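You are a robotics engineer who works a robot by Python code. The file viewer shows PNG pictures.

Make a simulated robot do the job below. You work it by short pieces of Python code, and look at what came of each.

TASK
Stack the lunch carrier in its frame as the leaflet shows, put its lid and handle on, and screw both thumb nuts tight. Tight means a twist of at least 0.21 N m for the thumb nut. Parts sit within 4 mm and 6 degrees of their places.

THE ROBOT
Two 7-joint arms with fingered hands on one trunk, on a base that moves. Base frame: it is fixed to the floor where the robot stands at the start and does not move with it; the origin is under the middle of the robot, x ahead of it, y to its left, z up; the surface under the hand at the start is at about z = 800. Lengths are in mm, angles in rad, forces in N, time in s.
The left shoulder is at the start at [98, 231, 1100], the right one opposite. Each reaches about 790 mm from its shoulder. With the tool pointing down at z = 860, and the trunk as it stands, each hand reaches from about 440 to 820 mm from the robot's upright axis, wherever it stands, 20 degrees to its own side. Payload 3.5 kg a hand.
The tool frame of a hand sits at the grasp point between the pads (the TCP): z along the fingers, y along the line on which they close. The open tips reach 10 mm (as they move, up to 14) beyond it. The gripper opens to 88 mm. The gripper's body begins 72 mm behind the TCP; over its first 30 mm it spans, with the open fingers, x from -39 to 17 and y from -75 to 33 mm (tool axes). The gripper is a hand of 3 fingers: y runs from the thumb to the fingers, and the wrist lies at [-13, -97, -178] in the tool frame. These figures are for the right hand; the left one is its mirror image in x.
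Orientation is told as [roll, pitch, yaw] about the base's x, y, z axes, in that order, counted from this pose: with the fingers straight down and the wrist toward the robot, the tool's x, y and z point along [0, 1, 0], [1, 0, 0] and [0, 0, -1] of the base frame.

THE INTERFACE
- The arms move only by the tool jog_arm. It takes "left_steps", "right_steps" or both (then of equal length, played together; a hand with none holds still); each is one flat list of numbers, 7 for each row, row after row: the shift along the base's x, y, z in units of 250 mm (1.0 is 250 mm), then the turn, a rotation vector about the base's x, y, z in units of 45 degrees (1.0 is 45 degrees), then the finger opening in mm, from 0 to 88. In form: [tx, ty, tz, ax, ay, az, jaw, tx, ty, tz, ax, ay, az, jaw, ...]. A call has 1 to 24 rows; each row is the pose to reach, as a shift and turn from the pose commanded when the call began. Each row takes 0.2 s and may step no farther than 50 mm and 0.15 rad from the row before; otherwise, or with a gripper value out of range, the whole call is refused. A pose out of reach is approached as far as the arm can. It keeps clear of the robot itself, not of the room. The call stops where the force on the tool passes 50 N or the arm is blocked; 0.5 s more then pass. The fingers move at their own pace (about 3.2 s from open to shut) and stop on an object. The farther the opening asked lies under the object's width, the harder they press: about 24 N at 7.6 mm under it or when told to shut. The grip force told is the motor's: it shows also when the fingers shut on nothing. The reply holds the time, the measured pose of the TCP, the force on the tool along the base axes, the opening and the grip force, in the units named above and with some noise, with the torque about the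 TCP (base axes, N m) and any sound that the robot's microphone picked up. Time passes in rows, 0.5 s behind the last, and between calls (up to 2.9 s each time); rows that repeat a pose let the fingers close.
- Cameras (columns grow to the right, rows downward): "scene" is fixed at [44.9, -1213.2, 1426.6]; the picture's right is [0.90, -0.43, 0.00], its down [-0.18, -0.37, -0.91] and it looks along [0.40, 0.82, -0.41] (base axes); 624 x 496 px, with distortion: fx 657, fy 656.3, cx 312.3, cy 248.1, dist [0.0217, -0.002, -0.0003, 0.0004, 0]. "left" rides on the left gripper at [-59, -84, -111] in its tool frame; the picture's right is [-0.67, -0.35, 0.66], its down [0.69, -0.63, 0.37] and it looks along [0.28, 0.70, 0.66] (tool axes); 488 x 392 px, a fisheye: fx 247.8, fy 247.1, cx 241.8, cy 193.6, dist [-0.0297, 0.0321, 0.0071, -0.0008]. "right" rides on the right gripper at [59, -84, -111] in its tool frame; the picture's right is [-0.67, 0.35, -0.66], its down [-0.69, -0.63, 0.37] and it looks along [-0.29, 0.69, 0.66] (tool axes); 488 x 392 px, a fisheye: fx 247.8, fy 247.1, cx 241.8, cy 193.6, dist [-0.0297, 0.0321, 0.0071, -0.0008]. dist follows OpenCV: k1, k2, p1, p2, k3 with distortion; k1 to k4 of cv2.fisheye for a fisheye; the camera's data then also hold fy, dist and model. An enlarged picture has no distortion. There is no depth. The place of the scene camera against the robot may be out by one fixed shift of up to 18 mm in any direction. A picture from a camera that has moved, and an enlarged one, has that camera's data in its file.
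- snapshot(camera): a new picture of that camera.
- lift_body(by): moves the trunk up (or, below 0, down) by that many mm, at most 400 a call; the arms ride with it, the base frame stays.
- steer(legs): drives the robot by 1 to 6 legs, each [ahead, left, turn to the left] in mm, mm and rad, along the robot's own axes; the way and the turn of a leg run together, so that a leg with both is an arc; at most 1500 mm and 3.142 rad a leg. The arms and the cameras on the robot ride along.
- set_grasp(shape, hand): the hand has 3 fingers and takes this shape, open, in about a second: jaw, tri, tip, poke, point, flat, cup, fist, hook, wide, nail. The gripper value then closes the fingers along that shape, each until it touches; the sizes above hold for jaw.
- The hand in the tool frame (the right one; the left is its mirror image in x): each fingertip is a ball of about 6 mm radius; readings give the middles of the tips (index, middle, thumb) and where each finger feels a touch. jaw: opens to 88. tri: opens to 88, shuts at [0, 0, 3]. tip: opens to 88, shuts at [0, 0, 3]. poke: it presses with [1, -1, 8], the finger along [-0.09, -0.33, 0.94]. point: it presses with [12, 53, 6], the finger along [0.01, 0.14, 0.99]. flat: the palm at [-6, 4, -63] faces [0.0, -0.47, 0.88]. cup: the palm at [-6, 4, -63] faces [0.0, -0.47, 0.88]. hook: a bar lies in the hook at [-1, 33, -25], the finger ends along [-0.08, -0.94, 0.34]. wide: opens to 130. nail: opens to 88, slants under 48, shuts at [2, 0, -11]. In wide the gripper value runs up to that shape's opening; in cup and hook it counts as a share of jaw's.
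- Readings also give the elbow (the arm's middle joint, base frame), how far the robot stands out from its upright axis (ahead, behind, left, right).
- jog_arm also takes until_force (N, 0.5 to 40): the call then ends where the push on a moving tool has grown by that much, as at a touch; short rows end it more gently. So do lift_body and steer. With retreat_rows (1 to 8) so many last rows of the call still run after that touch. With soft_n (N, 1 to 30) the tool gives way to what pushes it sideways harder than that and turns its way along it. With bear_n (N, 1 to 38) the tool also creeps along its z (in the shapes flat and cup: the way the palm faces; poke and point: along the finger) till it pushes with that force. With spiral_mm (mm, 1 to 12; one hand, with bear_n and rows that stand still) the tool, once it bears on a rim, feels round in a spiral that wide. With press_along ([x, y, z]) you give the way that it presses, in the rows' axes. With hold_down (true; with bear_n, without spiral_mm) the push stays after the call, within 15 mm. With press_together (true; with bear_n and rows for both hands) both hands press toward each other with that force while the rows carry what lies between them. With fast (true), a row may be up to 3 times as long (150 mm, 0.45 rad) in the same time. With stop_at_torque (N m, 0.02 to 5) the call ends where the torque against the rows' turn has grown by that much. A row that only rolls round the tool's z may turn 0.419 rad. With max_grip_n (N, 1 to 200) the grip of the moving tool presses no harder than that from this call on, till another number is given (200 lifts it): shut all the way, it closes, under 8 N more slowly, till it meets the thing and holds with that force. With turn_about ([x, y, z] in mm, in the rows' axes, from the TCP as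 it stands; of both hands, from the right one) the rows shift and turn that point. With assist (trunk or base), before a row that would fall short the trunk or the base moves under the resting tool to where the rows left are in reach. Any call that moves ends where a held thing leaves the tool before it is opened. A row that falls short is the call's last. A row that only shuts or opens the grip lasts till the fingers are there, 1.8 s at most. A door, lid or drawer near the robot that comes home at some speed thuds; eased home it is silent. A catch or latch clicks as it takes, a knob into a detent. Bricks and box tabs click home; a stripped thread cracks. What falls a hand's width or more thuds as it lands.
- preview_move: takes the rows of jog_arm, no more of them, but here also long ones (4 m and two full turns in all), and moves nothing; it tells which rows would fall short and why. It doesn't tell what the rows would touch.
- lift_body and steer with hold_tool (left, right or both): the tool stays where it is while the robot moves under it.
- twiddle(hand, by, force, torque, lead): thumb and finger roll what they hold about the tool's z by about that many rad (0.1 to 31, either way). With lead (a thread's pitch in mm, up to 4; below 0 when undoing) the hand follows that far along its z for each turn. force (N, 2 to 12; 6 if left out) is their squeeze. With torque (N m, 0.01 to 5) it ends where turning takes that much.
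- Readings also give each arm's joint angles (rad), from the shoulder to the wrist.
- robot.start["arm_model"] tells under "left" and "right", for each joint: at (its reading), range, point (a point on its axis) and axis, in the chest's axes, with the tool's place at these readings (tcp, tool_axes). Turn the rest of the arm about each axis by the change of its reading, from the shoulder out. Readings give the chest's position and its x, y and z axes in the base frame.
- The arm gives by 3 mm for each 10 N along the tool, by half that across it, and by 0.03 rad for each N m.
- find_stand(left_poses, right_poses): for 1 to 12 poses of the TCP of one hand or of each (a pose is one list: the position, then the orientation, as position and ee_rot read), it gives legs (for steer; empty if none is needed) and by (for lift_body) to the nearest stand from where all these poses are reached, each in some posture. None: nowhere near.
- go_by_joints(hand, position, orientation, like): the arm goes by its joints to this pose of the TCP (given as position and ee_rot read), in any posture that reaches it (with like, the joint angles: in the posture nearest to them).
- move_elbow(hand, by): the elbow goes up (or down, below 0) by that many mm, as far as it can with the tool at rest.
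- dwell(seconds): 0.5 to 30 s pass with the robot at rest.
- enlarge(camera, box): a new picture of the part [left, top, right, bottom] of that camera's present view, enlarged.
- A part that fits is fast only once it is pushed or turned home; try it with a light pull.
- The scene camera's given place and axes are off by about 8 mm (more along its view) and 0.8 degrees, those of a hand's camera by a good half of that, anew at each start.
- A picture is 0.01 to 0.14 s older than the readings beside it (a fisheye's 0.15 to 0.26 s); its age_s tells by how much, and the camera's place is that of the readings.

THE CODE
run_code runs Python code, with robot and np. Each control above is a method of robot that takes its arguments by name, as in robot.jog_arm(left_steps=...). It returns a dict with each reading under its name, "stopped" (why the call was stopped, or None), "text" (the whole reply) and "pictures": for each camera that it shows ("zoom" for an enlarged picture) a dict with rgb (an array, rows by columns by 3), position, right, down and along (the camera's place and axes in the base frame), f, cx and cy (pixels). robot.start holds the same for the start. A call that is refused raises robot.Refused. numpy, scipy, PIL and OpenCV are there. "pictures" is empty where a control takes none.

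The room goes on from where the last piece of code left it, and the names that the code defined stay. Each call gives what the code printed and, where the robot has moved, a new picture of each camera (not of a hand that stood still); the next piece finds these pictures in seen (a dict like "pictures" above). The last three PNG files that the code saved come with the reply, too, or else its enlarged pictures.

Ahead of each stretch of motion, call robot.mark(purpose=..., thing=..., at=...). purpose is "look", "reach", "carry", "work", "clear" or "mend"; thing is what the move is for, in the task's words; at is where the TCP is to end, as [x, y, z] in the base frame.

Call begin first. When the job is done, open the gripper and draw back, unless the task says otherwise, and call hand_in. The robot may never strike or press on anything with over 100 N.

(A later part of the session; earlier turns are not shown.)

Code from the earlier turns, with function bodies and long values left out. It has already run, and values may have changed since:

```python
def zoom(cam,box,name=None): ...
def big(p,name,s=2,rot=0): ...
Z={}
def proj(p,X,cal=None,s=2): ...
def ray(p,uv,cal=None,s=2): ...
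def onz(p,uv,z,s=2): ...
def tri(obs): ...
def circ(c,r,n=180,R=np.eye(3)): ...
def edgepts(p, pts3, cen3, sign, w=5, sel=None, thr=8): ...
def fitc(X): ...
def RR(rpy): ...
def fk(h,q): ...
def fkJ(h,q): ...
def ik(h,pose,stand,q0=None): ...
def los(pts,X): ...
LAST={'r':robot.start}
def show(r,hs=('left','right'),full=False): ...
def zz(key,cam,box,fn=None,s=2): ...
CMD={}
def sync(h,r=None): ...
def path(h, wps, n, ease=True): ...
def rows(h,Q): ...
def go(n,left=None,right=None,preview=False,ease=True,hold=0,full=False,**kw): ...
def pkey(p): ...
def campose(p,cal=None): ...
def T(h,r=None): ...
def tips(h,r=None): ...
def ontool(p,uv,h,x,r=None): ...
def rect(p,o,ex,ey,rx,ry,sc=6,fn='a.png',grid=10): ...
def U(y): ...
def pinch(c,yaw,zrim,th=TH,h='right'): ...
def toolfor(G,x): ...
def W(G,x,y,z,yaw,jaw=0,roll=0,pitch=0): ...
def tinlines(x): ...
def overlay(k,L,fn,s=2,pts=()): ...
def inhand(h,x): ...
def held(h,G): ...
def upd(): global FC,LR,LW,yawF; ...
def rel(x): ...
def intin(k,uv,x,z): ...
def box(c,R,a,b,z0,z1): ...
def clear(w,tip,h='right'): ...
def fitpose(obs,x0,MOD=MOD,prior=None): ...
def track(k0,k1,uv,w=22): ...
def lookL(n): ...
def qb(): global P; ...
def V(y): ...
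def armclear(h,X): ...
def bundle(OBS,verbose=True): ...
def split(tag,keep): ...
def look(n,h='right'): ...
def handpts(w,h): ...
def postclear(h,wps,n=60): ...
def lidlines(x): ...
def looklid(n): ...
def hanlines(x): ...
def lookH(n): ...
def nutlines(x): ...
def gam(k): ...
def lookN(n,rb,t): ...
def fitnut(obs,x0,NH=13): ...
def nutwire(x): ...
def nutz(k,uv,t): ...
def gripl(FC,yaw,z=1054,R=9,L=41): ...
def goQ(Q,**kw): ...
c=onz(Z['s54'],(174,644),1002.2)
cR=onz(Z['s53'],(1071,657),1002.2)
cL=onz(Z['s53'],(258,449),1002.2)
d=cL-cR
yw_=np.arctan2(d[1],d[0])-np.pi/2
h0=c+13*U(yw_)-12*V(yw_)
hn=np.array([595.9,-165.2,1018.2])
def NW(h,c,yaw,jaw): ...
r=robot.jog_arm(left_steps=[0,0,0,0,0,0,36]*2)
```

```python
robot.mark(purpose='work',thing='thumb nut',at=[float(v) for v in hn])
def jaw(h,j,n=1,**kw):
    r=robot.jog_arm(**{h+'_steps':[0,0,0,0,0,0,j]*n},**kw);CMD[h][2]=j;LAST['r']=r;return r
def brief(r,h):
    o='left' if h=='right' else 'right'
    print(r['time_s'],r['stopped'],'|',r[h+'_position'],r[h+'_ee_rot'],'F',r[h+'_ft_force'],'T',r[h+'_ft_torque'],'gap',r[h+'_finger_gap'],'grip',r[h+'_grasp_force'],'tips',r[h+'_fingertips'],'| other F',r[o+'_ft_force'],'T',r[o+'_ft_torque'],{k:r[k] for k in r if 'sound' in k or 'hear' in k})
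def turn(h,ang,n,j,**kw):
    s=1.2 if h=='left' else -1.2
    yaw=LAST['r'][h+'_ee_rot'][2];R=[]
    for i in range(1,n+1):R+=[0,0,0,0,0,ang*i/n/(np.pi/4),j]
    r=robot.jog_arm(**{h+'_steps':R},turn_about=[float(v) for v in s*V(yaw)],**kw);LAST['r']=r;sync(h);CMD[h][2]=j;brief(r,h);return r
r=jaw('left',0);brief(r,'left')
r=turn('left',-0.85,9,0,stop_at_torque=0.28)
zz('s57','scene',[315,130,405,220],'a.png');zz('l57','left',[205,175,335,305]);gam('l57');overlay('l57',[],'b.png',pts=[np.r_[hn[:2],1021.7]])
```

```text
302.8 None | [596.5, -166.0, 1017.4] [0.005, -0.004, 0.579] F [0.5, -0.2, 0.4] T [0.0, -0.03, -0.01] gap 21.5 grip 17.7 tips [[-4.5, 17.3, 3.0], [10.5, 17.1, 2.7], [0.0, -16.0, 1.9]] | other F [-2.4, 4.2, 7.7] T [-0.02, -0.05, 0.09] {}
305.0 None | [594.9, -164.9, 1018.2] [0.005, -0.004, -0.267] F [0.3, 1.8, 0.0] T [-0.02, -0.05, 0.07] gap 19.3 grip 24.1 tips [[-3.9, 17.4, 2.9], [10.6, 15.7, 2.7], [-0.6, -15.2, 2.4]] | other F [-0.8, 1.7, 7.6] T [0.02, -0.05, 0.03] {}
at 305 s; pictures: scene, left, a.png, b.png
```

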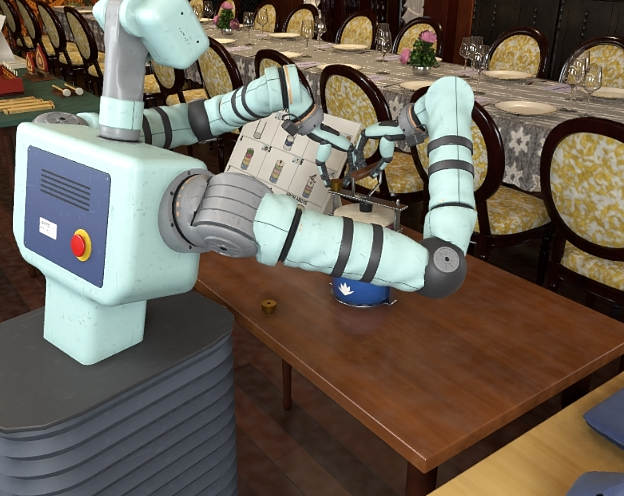

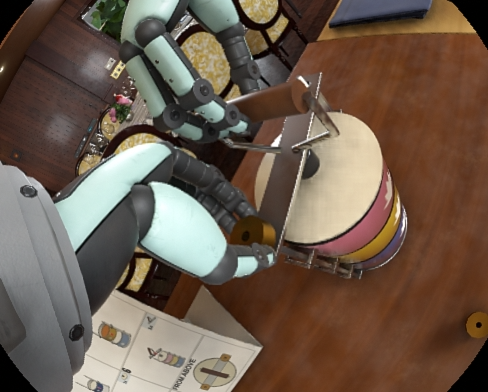

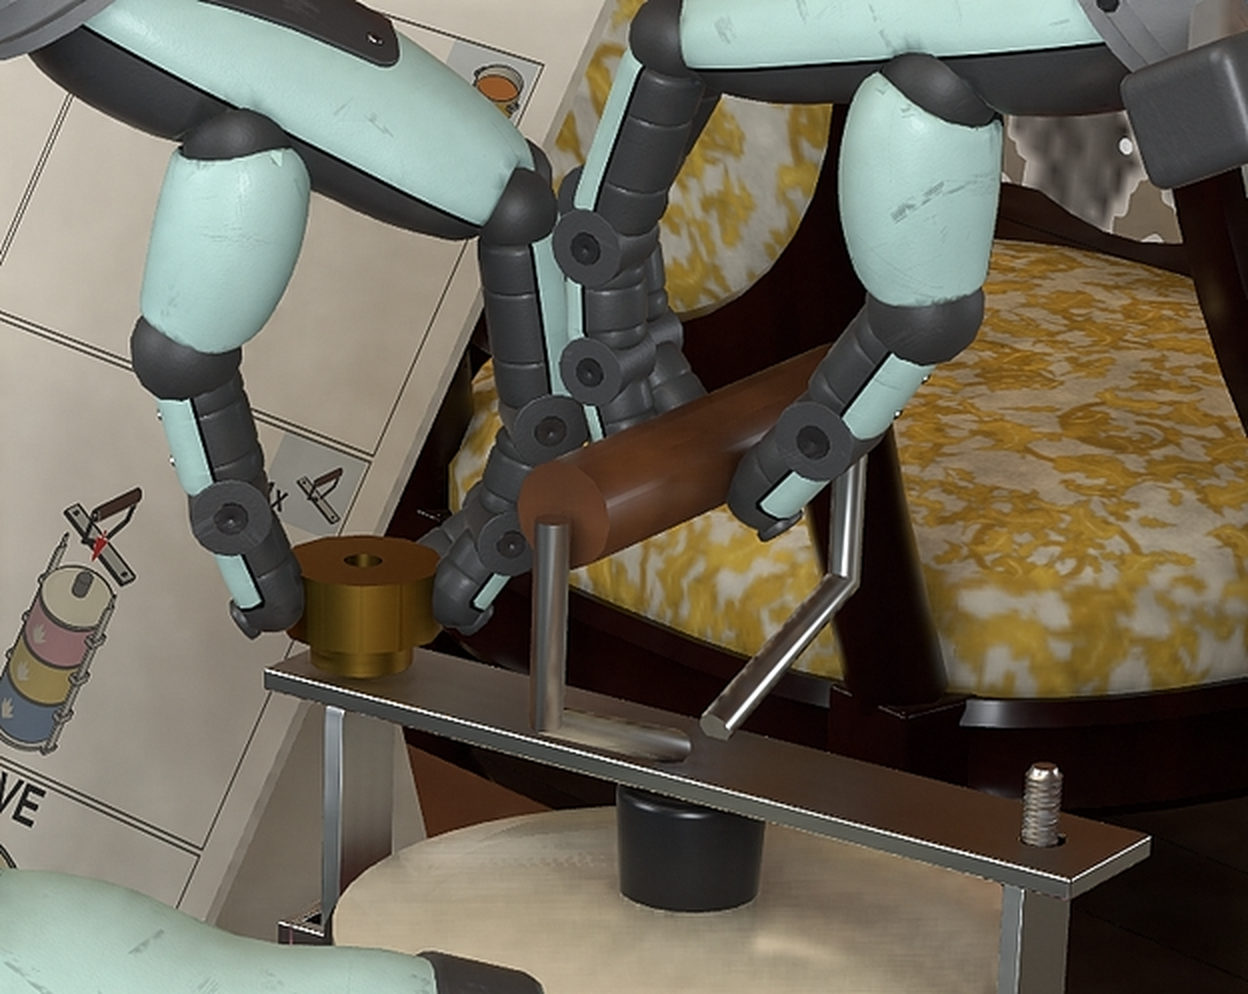

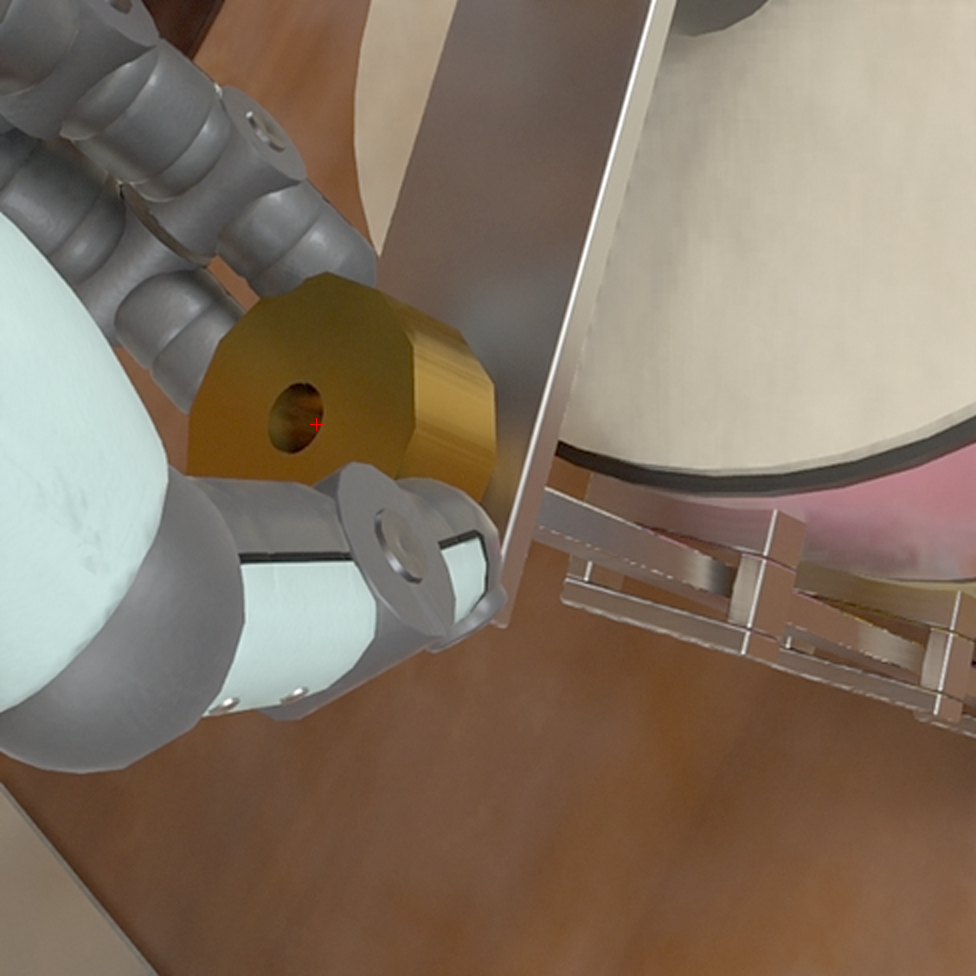

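```python
hn=np.array([595.7,-164.6,1017.8])
def regrip(h,c,yaw,n=4,op=33):
    q0=np.r_[CMD[h][0],CMD[h][1],op];CMD[h][2]=op
    q=path(h,[NW(h,c,yaw,op)],n,ease=False);qe=q[-1].copy();qe[6]=0
    Q=np.vstack([q0,q,qe])
    r=robot.jog_arm(**{h+'_steps':rows(h,Q)});LAST['r']=r;CMD[h]=[qe[:3].copy(),qe[3:6].copy(),0];brief(r,h);return r
for i in range(3):
    r=regrip('left',hn,0.58,6)
    if r['stopped']:break
    r=turn('left',-0.85,9,0,stop_at_torque=0.28)
    if r['stopped'] or r['left_ft_torque'][2]>0.15:break
zz('s58','scene',[325,165,365,205],'a.png');zz('l58','left',[205,175,335,305]);gam('l58');overlay('l58',[],'b.png',pts=[np.r_[hn[:2],1021.7]])
```

```text
309.1 None | [596.1, -164.9, 1018.0] [0.001, 0.005, 0.576] F [0.7, 1.0, 0.0] T [0.02, -0.02, 0.02] gap 20.4 grip 16.4 tips [[-6.1, 17.1, 2.4], [9.2, 16.7, 2.3], [-1.6, -16.0, 1.8]] | other F [-2.5, 3.4, 6.9] T [0.02, -0.01, 0.05] {}
311.4 None | [595.8, -165.0, 1017.8] [0.003, 0.004, -0.27] F [0.6, 0.6, 0.2] T [0.0, -0.02, 0.03] gap 20.7 grip 16.8 tips [[-4.1, 17.0, 2.8], [9.2, 16.7, 2.3], [-0.4, -16.3, 1.8]] | other F [-2.2, 4.2, 6.5] T [-0.02, -0.01, 0.08] {}
315.5 None | [596.3, -168.8, 1018.0] [-0.007, -0.003, 0.582] F [2.9, -2.1, 0.0] T [0.01, -0.04, 0.01] gap 21.9 grip 24.4 tips [[-5.8, 18.3, 3.4], [9.9, 19.0, 2.9], [-1.3, -13.6, 1.8]] | other F [-2.9, 5.6, 8.2] T [0.01, 0.01, 0.06] {}
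317.7 None | [595.5, -168.2, 1016.0] [-0.003, -0.004, -0.271] F [-1.1, 1.5, 0.5] T [0.01, 0.01, 0.05] gap 20.9 grip 16.6 tips [[-5.5, 15.2, 3.5], [9.2, 17.8, 2.7], [-0.3, -15.3, 1.8]] | other F [-1.6, 1.9, 6.9] T [-0.01, -0.01, 0.01] {}
321.6 None | [597.6, -164.2, 1019.1] [0.001, -0.002, 0.58] F [-0.1, 0.3, 0.0] T [0.01, -0.01, 0.03] gap 20.3 grip 18.4 tips [[-5.7, 17.1, 3.6], [9.3, 15.3, 2.5], [-0.3, -16.7, 2.3]] | other F [0.5, 3.7, 8.0] T [0.01, -0.03, -0.05] {}
324.1 None | [595.2, -164.5, 1019.1] [-0.004, 0.002, -0.27] F [3.3, -0.3, -0.2] T [-0.01, -0.06, -0.03] gap 18.4 grip 23.6 tips [[-5.7, 17.1, 3.6], [10.5, 15.9, 2.8], [-0.3, -15.4, 2.7]] | other F [-1.4, 2.2, 8.4] T [0.0, 0.0, 0.02] {}
at 324 s; pictures: scene, a.png, b.png
```

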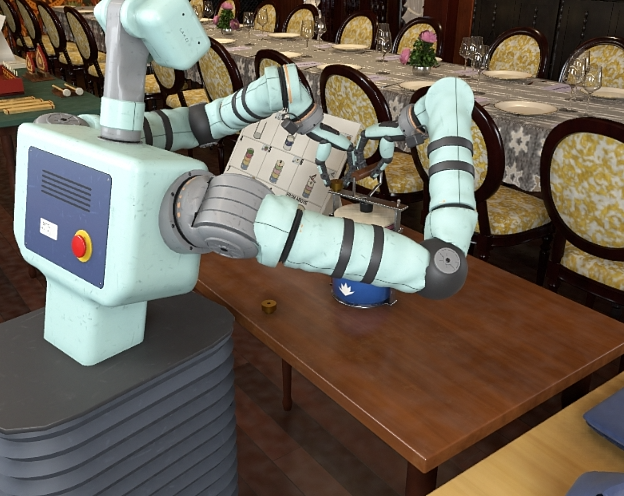

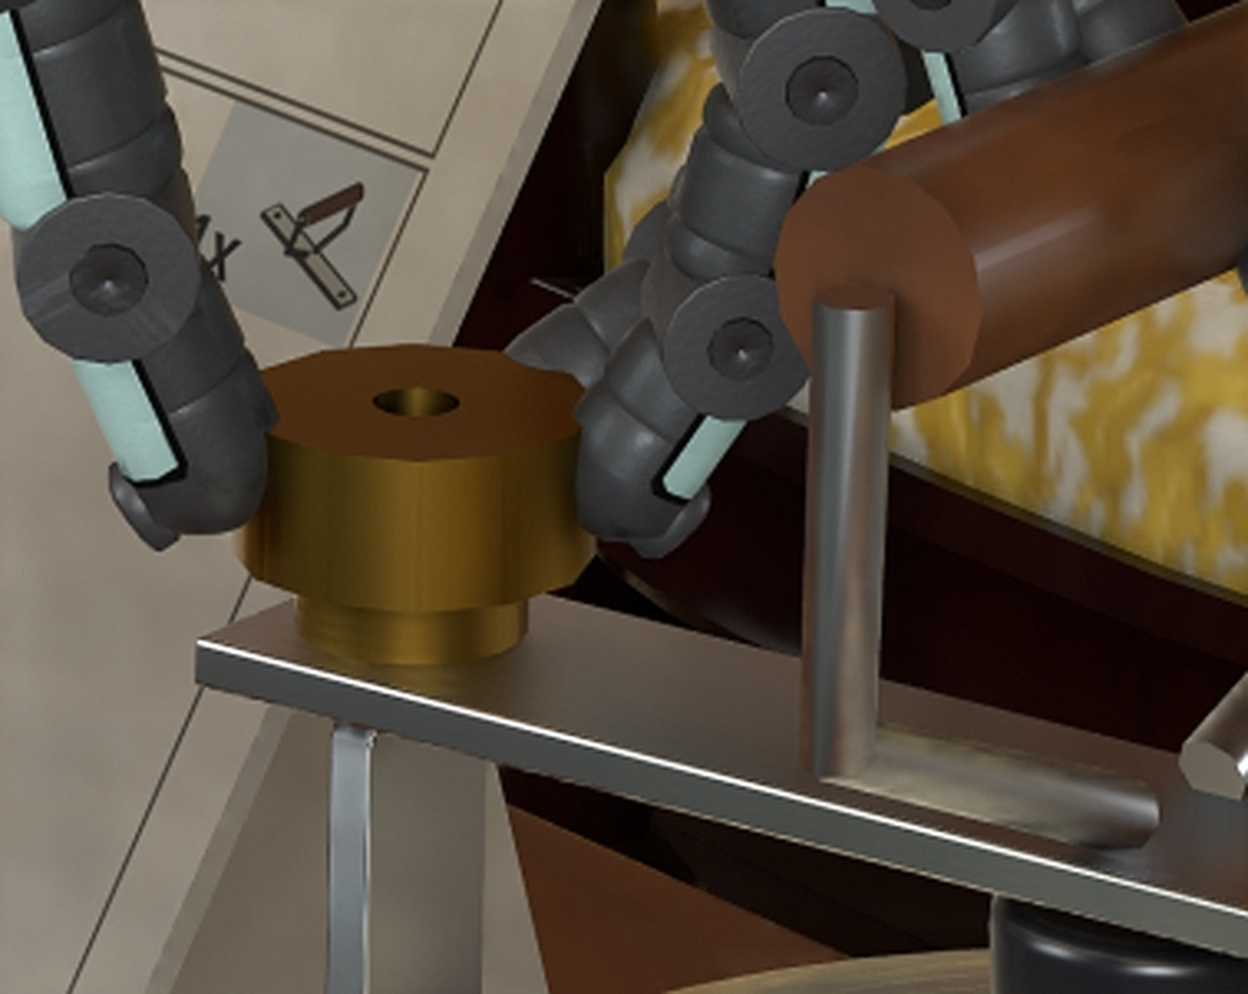

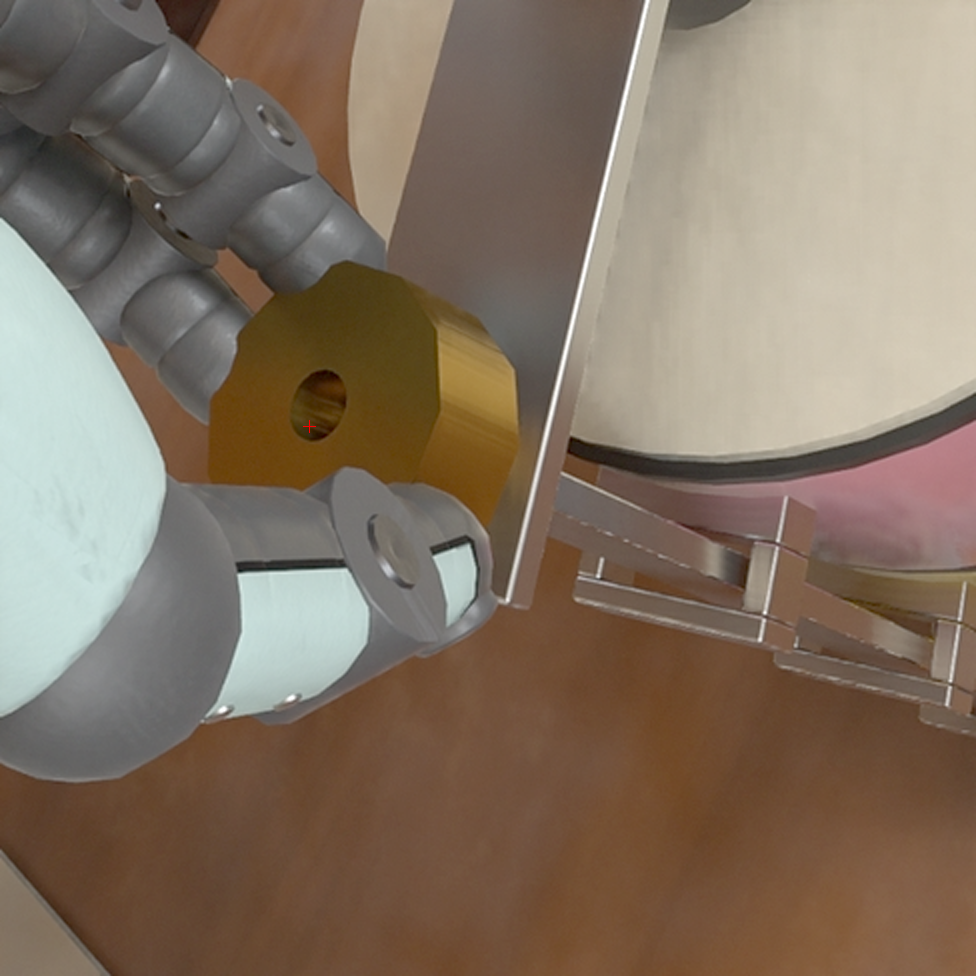

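```python
print(onz(Z['l58'],(318,405),1021.0))
hn=np.array([597.2,-165.3,1017.0])
for i in range(3):
    r=regrip('left',hn,0.58,6)
    if r['stopped']:break
    r=turn('left',-0.85,9,0,stop_at_torque=0.28)
    if r['stopped'] or r['left_ft_torque'][2]>0.15:break
zz('s59','scene',[325,165,365,205],'a.png');zz('l59','left',[205,175,335,305]);gam('l59');overlay('l59',[],'b.png',pts=[np.r_[hn[:2],1021]])
```

```text
[ 596.87 -166.37 1021.  ]
328.2 None | [598.1, -166.0, 1017.2] [0.005, -0.001, 0.58] F [2.2, -1.5, 0.4] T [0.04, 0.01, 0.01] gap 18.4 grip 20.2 tips [[-5.1, 14.8, 3.3], [9.1, 15.9, 2.7], [-0.6, -17.0, 2.5]] | other F [-0.3, 2.4, 7.3] T [0.01, 0.0, 0.05] {}
330.4 None | [597.9, -167.6, 1017.2] [0.007, -0.002, -0.269] F [0.3, -0.8, 0.6] T [0.0, -0.02, 0.06] gap 18.6 grip 16.8 tips [[-6.3, 15.3, 2.6], [9.9, 15.1, 2.8], [-0.1, -17.8, 2.3]] | other F [-1.8, 1.0, 7.1] T [0.05, -0.02, 0.01] {}
334.3 None | [596.6, -165.6, 1016.0] [-0.007, 0.005, 0.584] F [-0.4, -0.6, 0.1] T [0.02, 0.01, -0.01] gap 19.1 grip 24.1 tips [[-7.2, 15.2, 3.7], [9.1, 16.0, 2.8], [0.6, -15.5, 1.4]] | other F [-0.6, 0.4, 8.1] T [0.04, -0.01, 0.03] {}
336.5 None | [596.3, -167.0, 1016.2] [-0.001, 0.0, -0.27] F [1.6, -1.3, 0.4] T [0.01, -0.03, 0.01] gap 17.7 grip 24.5 tips [[-4.8, 16.1, 2.4], [10.3, 14.6, 3.2], [0.6, -15.5, 1.4]] | other F [-1.1, 1.7, 7.6] T [0.05, -0.02, 0.05] {}
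340.6 None | [598.7, -165.6, 1016.9] [0.0, -0.002, 0.579] F [0.4, 0.2, -0.1] T [0.0, -0.02, 0.07] gap 18.0 grip 18.8 tips [[-6.4, 15.1, 4.7], [10.5, 15.6, 3.5], [-0.8, -17.5, 1.5]] | other F [-1.0, 0.8, 9.0] T [0.0, -0.03, 0.02] {}
342.9 None | [597.1, -168.0, 1017.7] [-0.005, 0.004, -0.273] F [0.1, -5.8, 0.1] T [-0.02, -0.04, 0.06] gap 17.7 grip 24.0 tips [[-5.4, 13.7, 3.1], [10.5, 15.6, 3.5], [3.9, -16.4, 2.0]] | other F [-1.0, 2.8, 7.0] T [0.03, -0.02, 0.03] {}
at 343 s; pictures: scene, a.png, b.png
```

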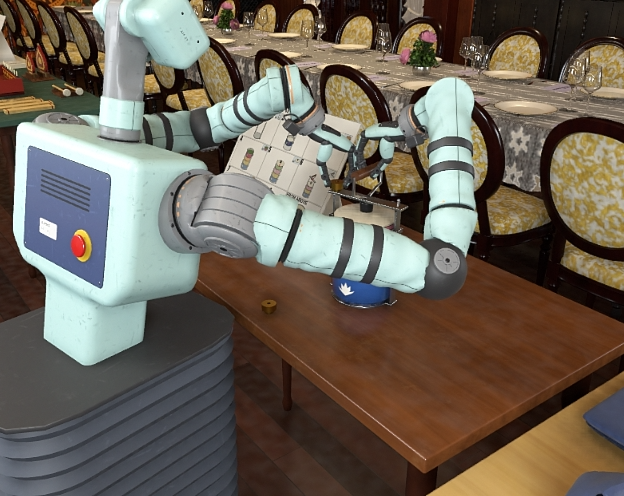

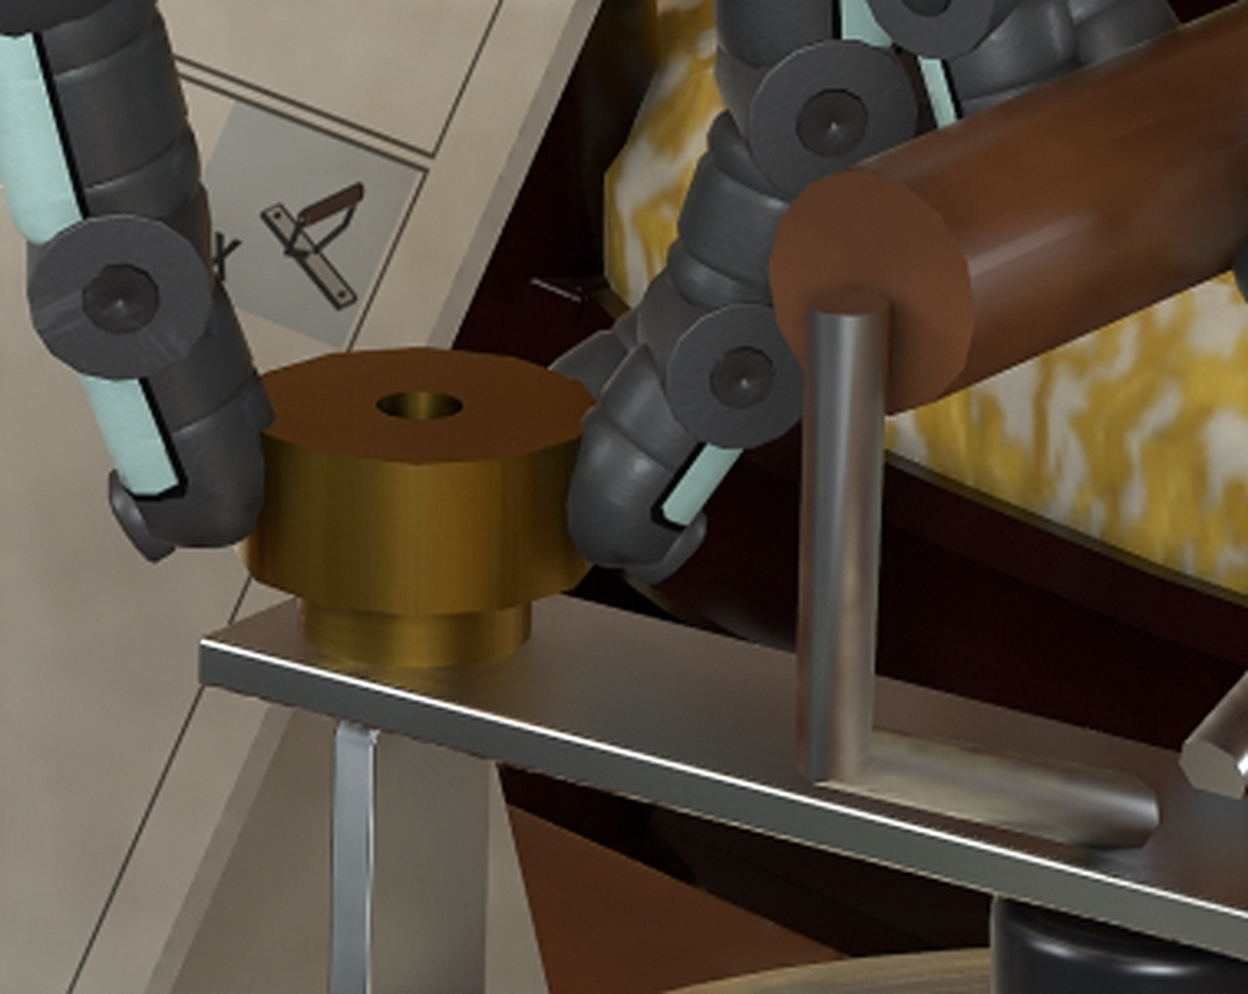

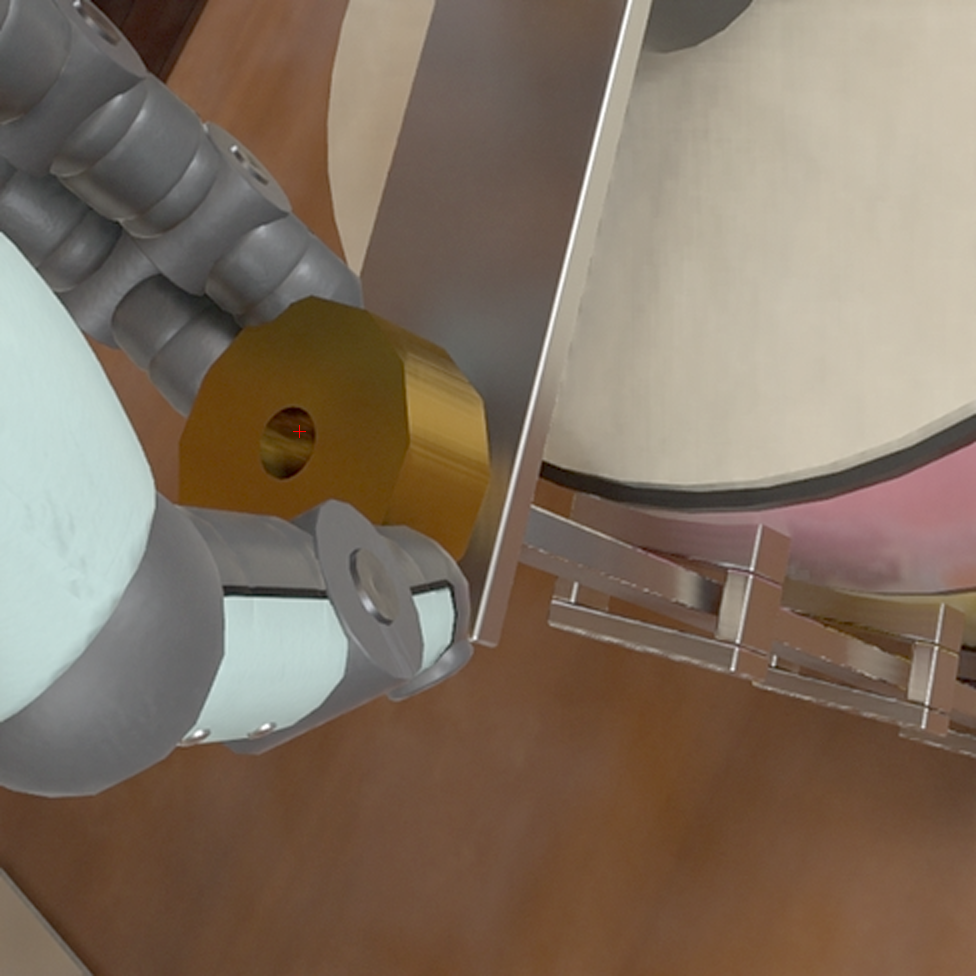

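```python
print(r['left_touch'],r['right_touch'])
hn=np.array([596.6,-165.0,1016.8])
for i in range(3):
    r=regrip('left',hn,0.58,6)
    if r['stopped']:break
    r=turn('left',-0.85,9,0,stop_at_torque=0.28)
    if r['stopped'] or r['left_ft_torque'][2]>0.15:break
print(r['left_touch'],r['right_touch'])
zz('s60','scene',[325,165,365,205],'a.png');zz('l60','left',[205,175,335,305]);gam('l60');overlay('l60',[],'b.png',pts=[np.r_[hn[:2],1021]])
```

```text
[[-3.1, 12.0, 3.4], [8.0, 13.1, 2.7], [4.0, -12.8, 0.8]] [[4.3, 8.9, 1.6], [-9.8, 9.2, 2.6], [-1.4, -9.7, 1.2]]
347.5 None | [597.4, -163.5, 1016.7] [0.003, -0.002, 0.582] F [-1.5, 0.4, 0.5] T [-0.03, -0.02, -0.05] gap 20.4 grip 16.3 tips [[-4.5, 18.3, 3.2], [10.7, 12.7, 2.9], [1.5, -17.2, 2.4]] | other F [-1.7, 1.7, 8.7] T [0.02, 0.02, 0.03] {}
349.8 None | [597.5, -162.1, 1017.5] [0.001, -0.004, -0.266] F [0.6, 2.5, 0.3] T [-0.02, -0.03, 0.09] gap 18.4 grip 23.5 tips [[-4.5, 18.3, 3.2], [10.0, 12.0, 2.4], [-1.8, -15.1, 1.6]] | other F [-2.2, 0.2, 0.0] T [0.01, 0.02, 0.04] {}
354.3 None | [598.0, -167.5, 1015.9] [0.003, 0.003, 0.579] F [-0.1, -1.8, 0.0] T [0.01, 0.01, -0.01] gap 19.7 grip 17.3 tips [[-6.2, 13.7, 3.4], [10.1, 12.1, 2.1], [0.1, -19.7, 2.8]] | other F [0.5, 2.3, 0.0] T [-0.04, -0.03, -0.07] {}
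357.6 stopped in row 9 (left hand): the held thing left the tool; the commanded pose is now the measured one | [597.1, -167.7, 1016.8] [-0.001, 0.002, -0.272] F [1.6, 1.9, 2.0] T [0.01, 0.03, -0.04] gap 0.3 grip 11.2 tips [[-4.8, 10.2, 2.8], [8.5, 3.7, 4.0], [2.7, -3.7, 2.4]] | other F [-1.6, -0.7, 0.3] T [-0.02, -0.03, 0.06] {}
[None, None, [-1.4, -4.6, -1.0]] [[8.8, 7.4, -13.5], [-7.7, 11.1, -10.8], [-0.2, -3.2, -4.5]]
at 358 s; pictures: scene, right, left, a.png, b.png
```

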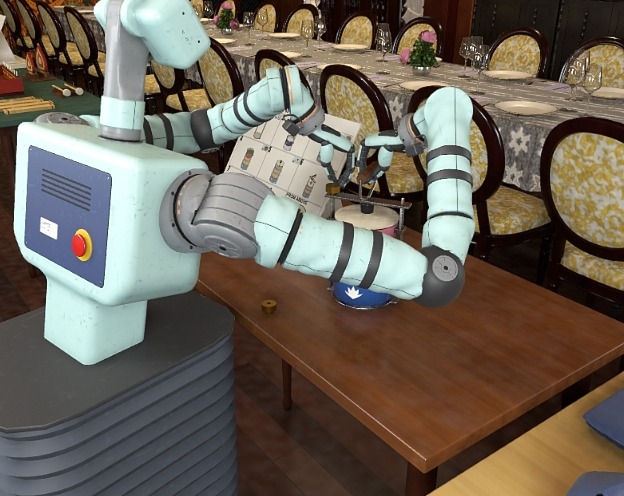

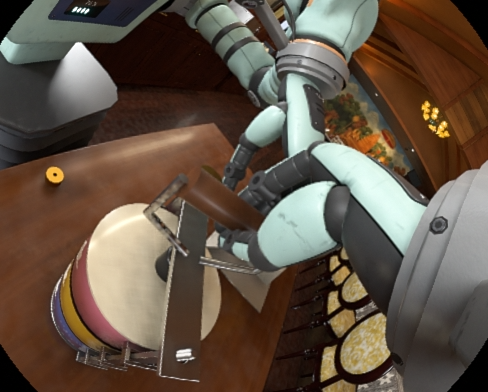

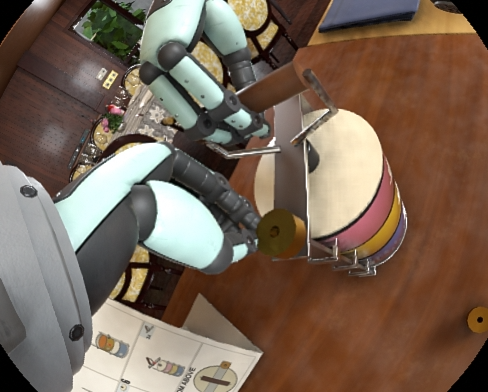

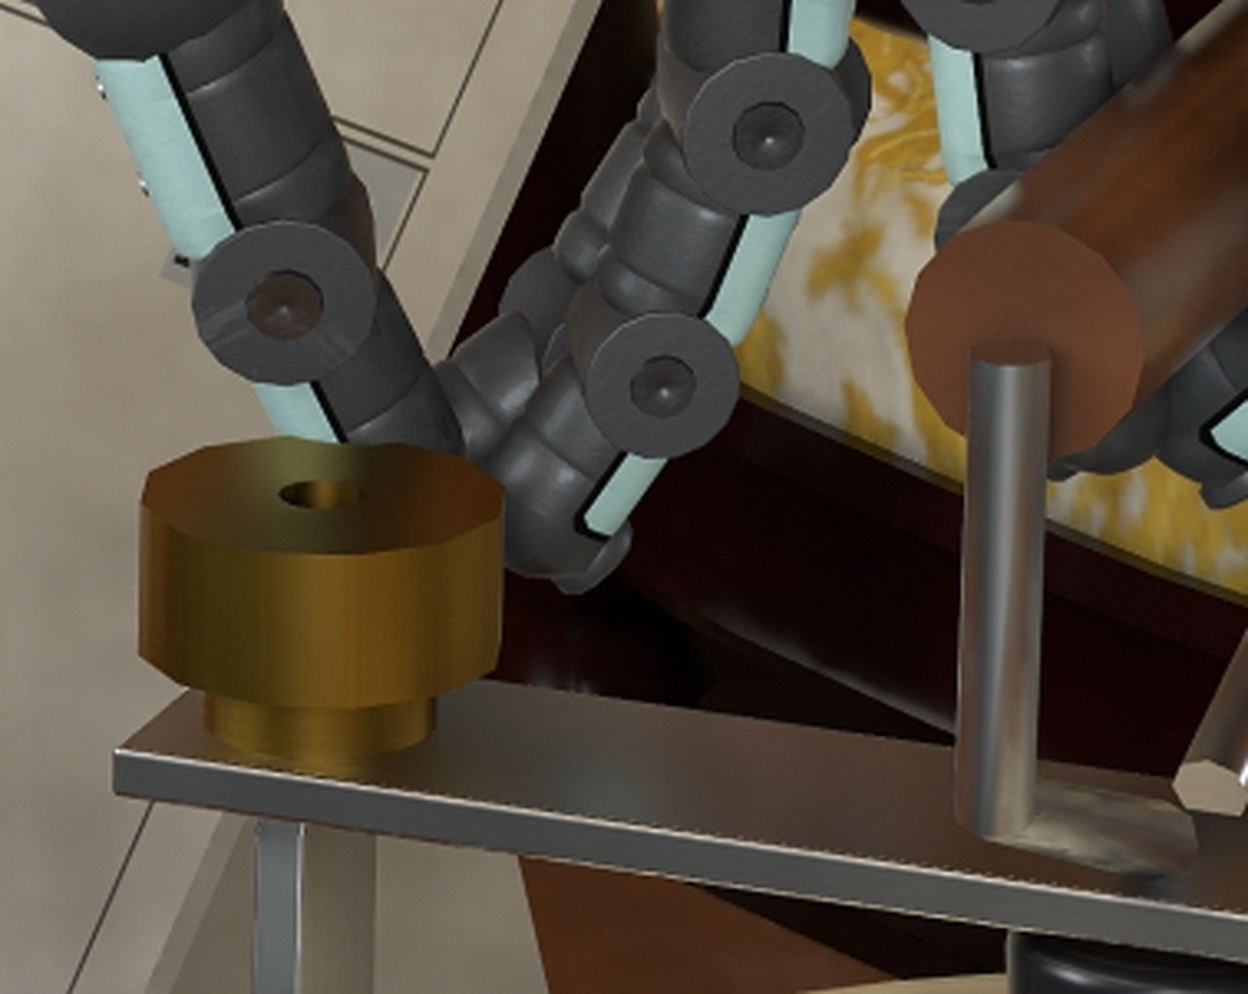

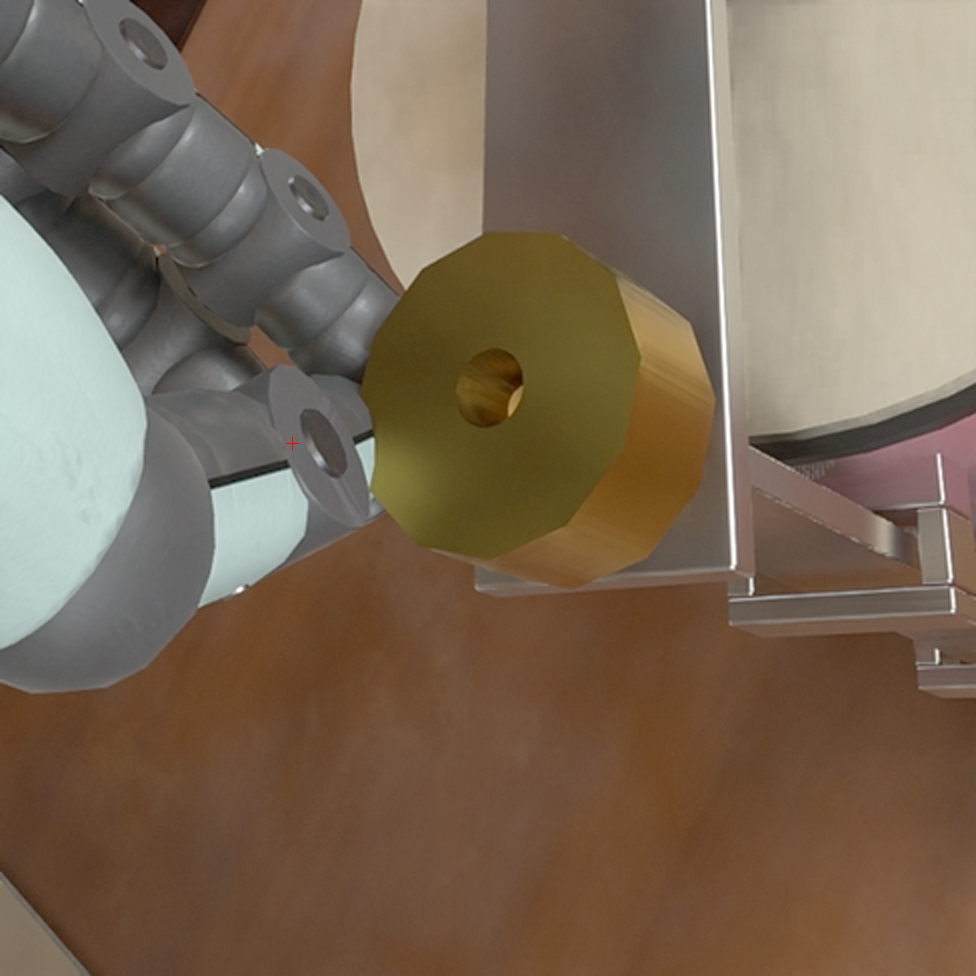

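```python
print(r['text'])
zz('s61','scene',[315,150,415,250],'a.png');zz('r61','right',[140,130,300,290]);gam('r61');overlay('r61',[],'b.png');zz('r62','right',[145,312,225,392]);gam('r62');overlay('r62',[],'c.png')
print(onz(Z['l60'],(490,387),1020.5))
```

```text
time_s: 357.6
left_position: [597.1, -167.7, 1016.8]
left_ee_rot: [-0.001, 0.002, -0.272]
left_ft_force: [1.6, 1.9, 2.0]
left_ft_torque: [0.01, 0.03, -0.04]
left_finger_gap: 0.3
left_grasp_force: 11.2
left_shape: jaw
left_fingertips: [[-4.8, 10.2, 2.8], [8.5, 3.7, 4.0], [2.7, -3.7, 2.4]]
left_touch: [-, -, [-1.4, -4.6, -1.0]]
left_joint angles: [1.71, 0.255, -0.833, 1.738, 1.663, -2.07, 1.635]
left_elbow: [422.0, 118.9, 1072.8]
right_position: [630.3, -226.4, 1036.9]
right_ee_rot: [-0.005, -0.286, 2.03]
right_ft_force: [-1.6, -0.7, 0.3]
right_still pressing with: 8
right_ft_torque: [-0.02, -0.03, 0.06]
right_finger_gap: 2.3
right_grasp_force: 19.8
right_shape: wide
right_fingertips: [[7.2, 1.7, 1.8], [-8.4, 1.4, 1.4], [0.5, -3.0, 0.9]]
right_touch: [[8.8, 7.4, -13.5], [-7.7, 11.1, -10.8], [-0.2, -3.2, -4.5]]
right_joint angles: [0.942, 0.997, 0.024, 1.848, 2.726, -2.072, 0.077]
right_elbow: [572.2, -514.0, 983.4]
left joints allow a turn about the tool's z of: [2.094, -1.047]
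trunk travel left (down, up): [-163.0, 291.0]
robot x, y, heading: [134.7, -210.3, 0.409]
stands out: [520.0, 254.0, 303.0, 534.0]
chest position: [172.4, -194.3, 1082.3]
chest axes: [[0.8913, 0.3928, -0.2264], [-0.403, 0.9152, 0.0013], [0.2078, 0.0901, 0.974]]
stopped in row 9 (left hand): the held thing left the tool; the commanded pose is now the measured one
[ 582.66 -180.46 1020.5 ]
at 358 s; pictures: a.png, b.png, c.png
```

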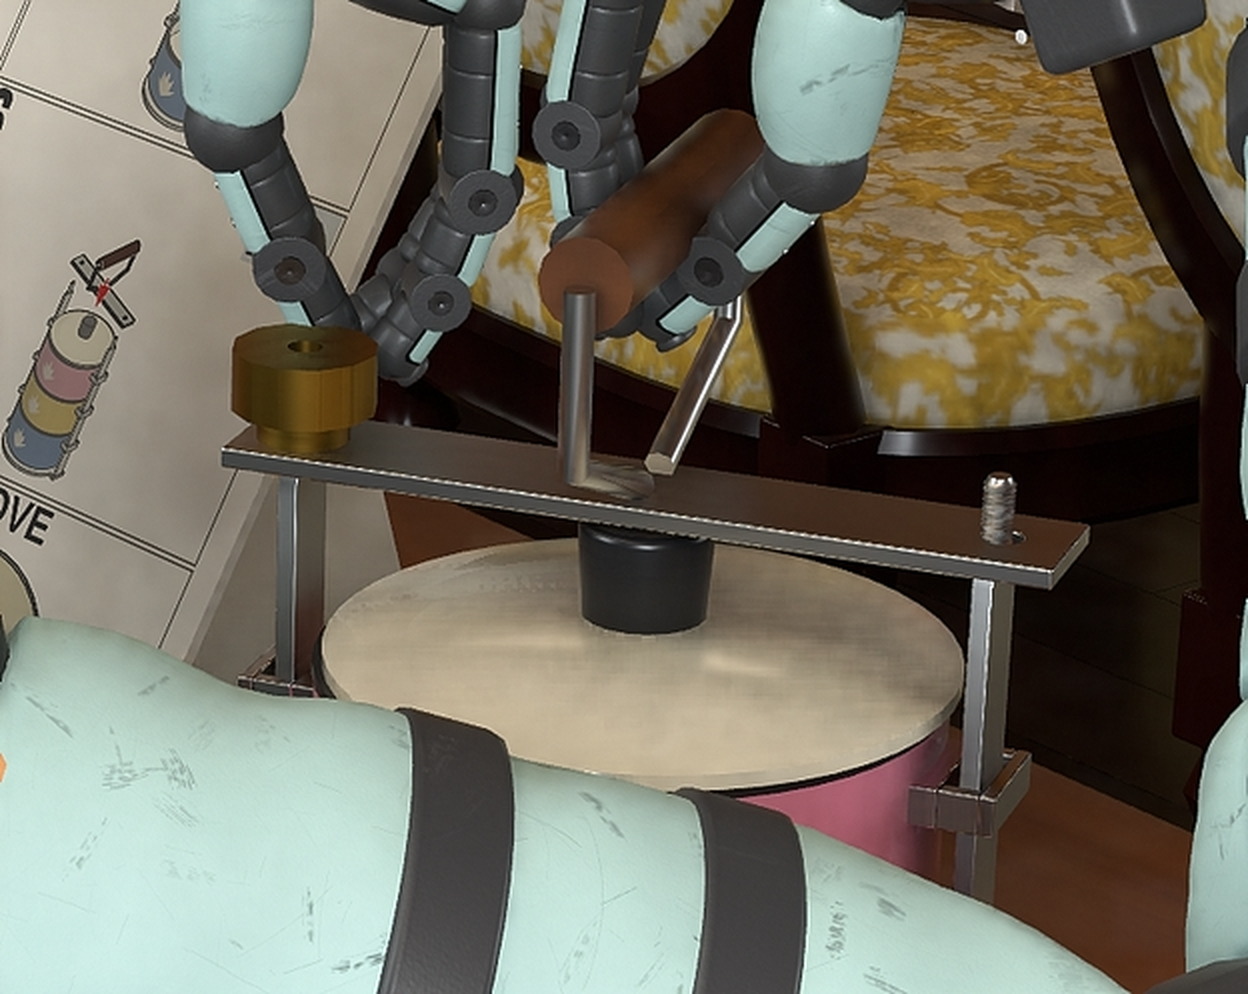

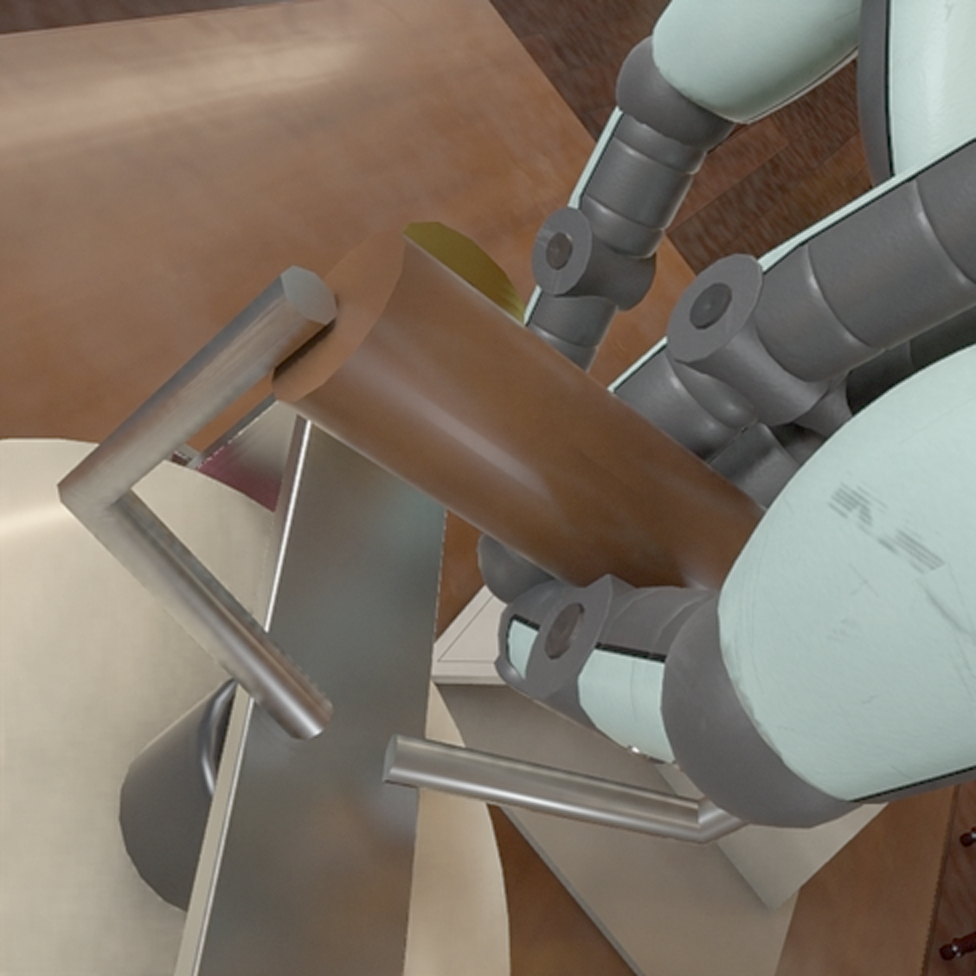

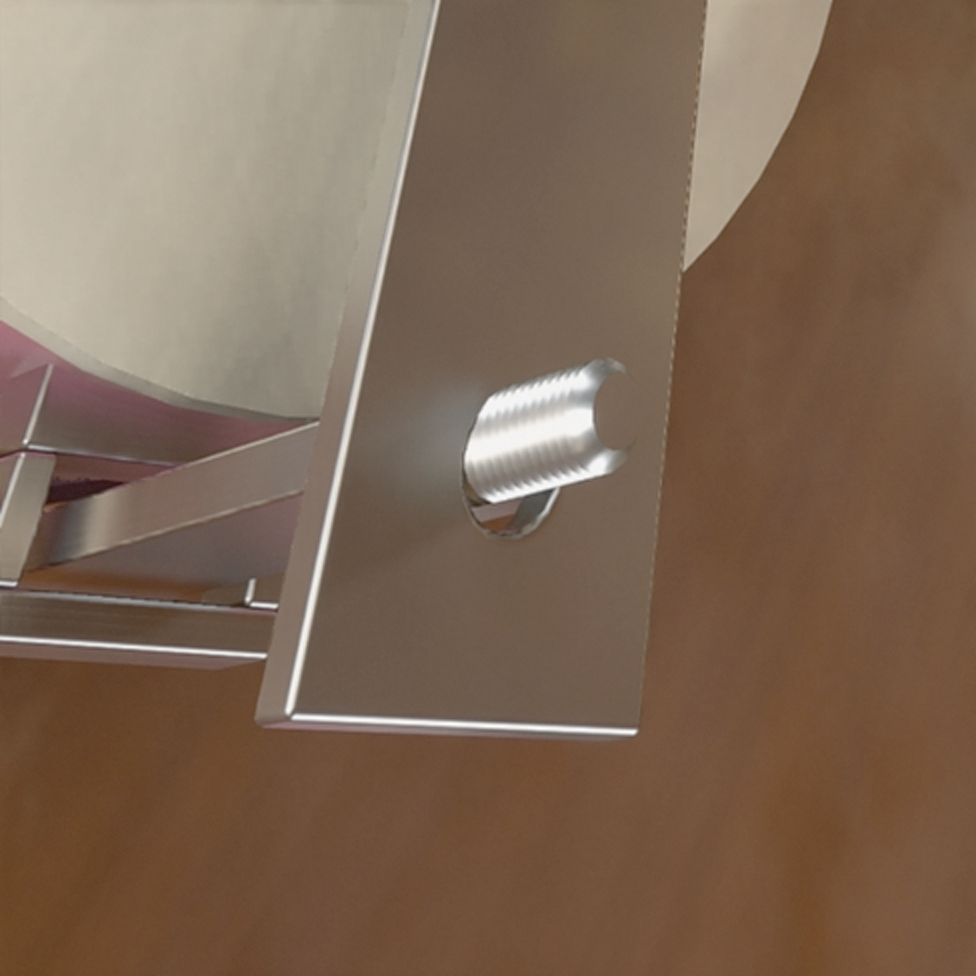

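```python
nL=onz(Z['l60'],(490,387),1020.5);tR=onz(Z['r62'],(615,410),1014);print(nL,tR,onz(Z['s61'],(1000,476),1014),np.linalg.norm((nL-tR)[:2]))
FC=(nL+tR)/2;d=nL-tR;y0=np.arctan2(d[1],d[0])-np.pi/2;print(FC,y0)
sync('left');CMD['left'][2]=0;p=CMD['left'][0]
def at(y,z):return np.r_[(FC+68*V(y))[:2],z]
robot.mark(purpose='mend',thing='thumb nut',at=[float(v) for v in at(0.47,1017)])
wl=[[p[0]+1,p[1]+2,1032,0,0,-0.2,4],NW('left',at(y0-0.06,1036),0.35,38),NW('left',at(y0,1031),0.55,38),NW('left',at(y0,1017),0.55,36)]
r=go(16,left=wl)
if not r['stopped']:
    r=go(8,left=[NW('left',at((y0+0.46)/2,1017),0.55,28),NW('left',at(0.46,1017),0.55,28)]);brief(r,'left')
zz('s63','scene',[315,150,415,250],'a.png');zz('l63','left',[205,175,335,305]);gam('l63');overlay('l63',[],'b.png',pts=[at(0.46,1020.5)])
```

```text
[ 582.66 -180.46 1020.5 ] [ 671.67 -281.98 1014.  ] [ 672.6  -281.72 1014.  ] 135.00844946138722
[ 627.16 -231.22 1017.25] 0.7198579702733792
t 361.3 stopped: None
left [581.8, -181.1, 1016.3] [0.003, 0.002, 0.552] F [1.3, 1.2, 0.1] T [0.01, -0.06, -0.01] gap 37.5 grip 0.0 tips [[-4.6, 24.0, 2.9], [9.1, 24.3, 2.9], [0.7, -25.0, 1.9]] elbow [419.6, 58.2, 1192.9] q [2.173, 0.22, -1.255, 1.581, 2.093, -2.239, 2.71]
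left_touch : [[-3.7, 20.2, 3.3], None, None]
right_still pressing with : 8
right_touch : [[1.9, 9.0, -14.1], [-8.4, 10.8, -11.1], [1.3, -8.3, -15.7]]
left joints allow a turn about the tool's z of : [2.967, -0.175]
t 363.4 stopped: None
left [596.8, -173.1, 1017.3] [0.003, 0.002, 0.552] F [-4.4, -1.0, -0.1] T [-0.02, 0.0, -0.03] gap 29.0 grip 0.1 tips [[-4.7, 20.3, 2.8], [8.7, 19.6, 3.8], [1.4, -23.4, 2.8]] elbow [419.7, 58.9, 1188.2] q [2.145, 0.229, -1.246, 1.546, 2.053, -2.231, 2.651]
left_touch : [None, None, [-0.3, -19.0, 2.4]]
right_still pressing with : 8
right_touch : [[2.5, 9.0, -13.6], [-8.2, 10.1, -10.2], [-0.1, -8.2, -15.9]]
left joints allow a turn about the tool's z of : [2.793, -0.175]
363.4 None | [596.8, -173.1, 1017.3] [0.003, 0.002, 0.552] F [-4.4, -1.0, -0.1] T [-0.02, 0.0, -0.03] gap 29.0 grip 0.1 tips [[-4.7, 20.3, 2.8], [8.7, 19.6, 3.8], [1.4, -23.4, 2.8]] | other F [4.2, 0.2, 0.0] T [-0.03, 0.03, 0.05] {}
at 363 s; pictures: scene, left, a.png, b.png
```

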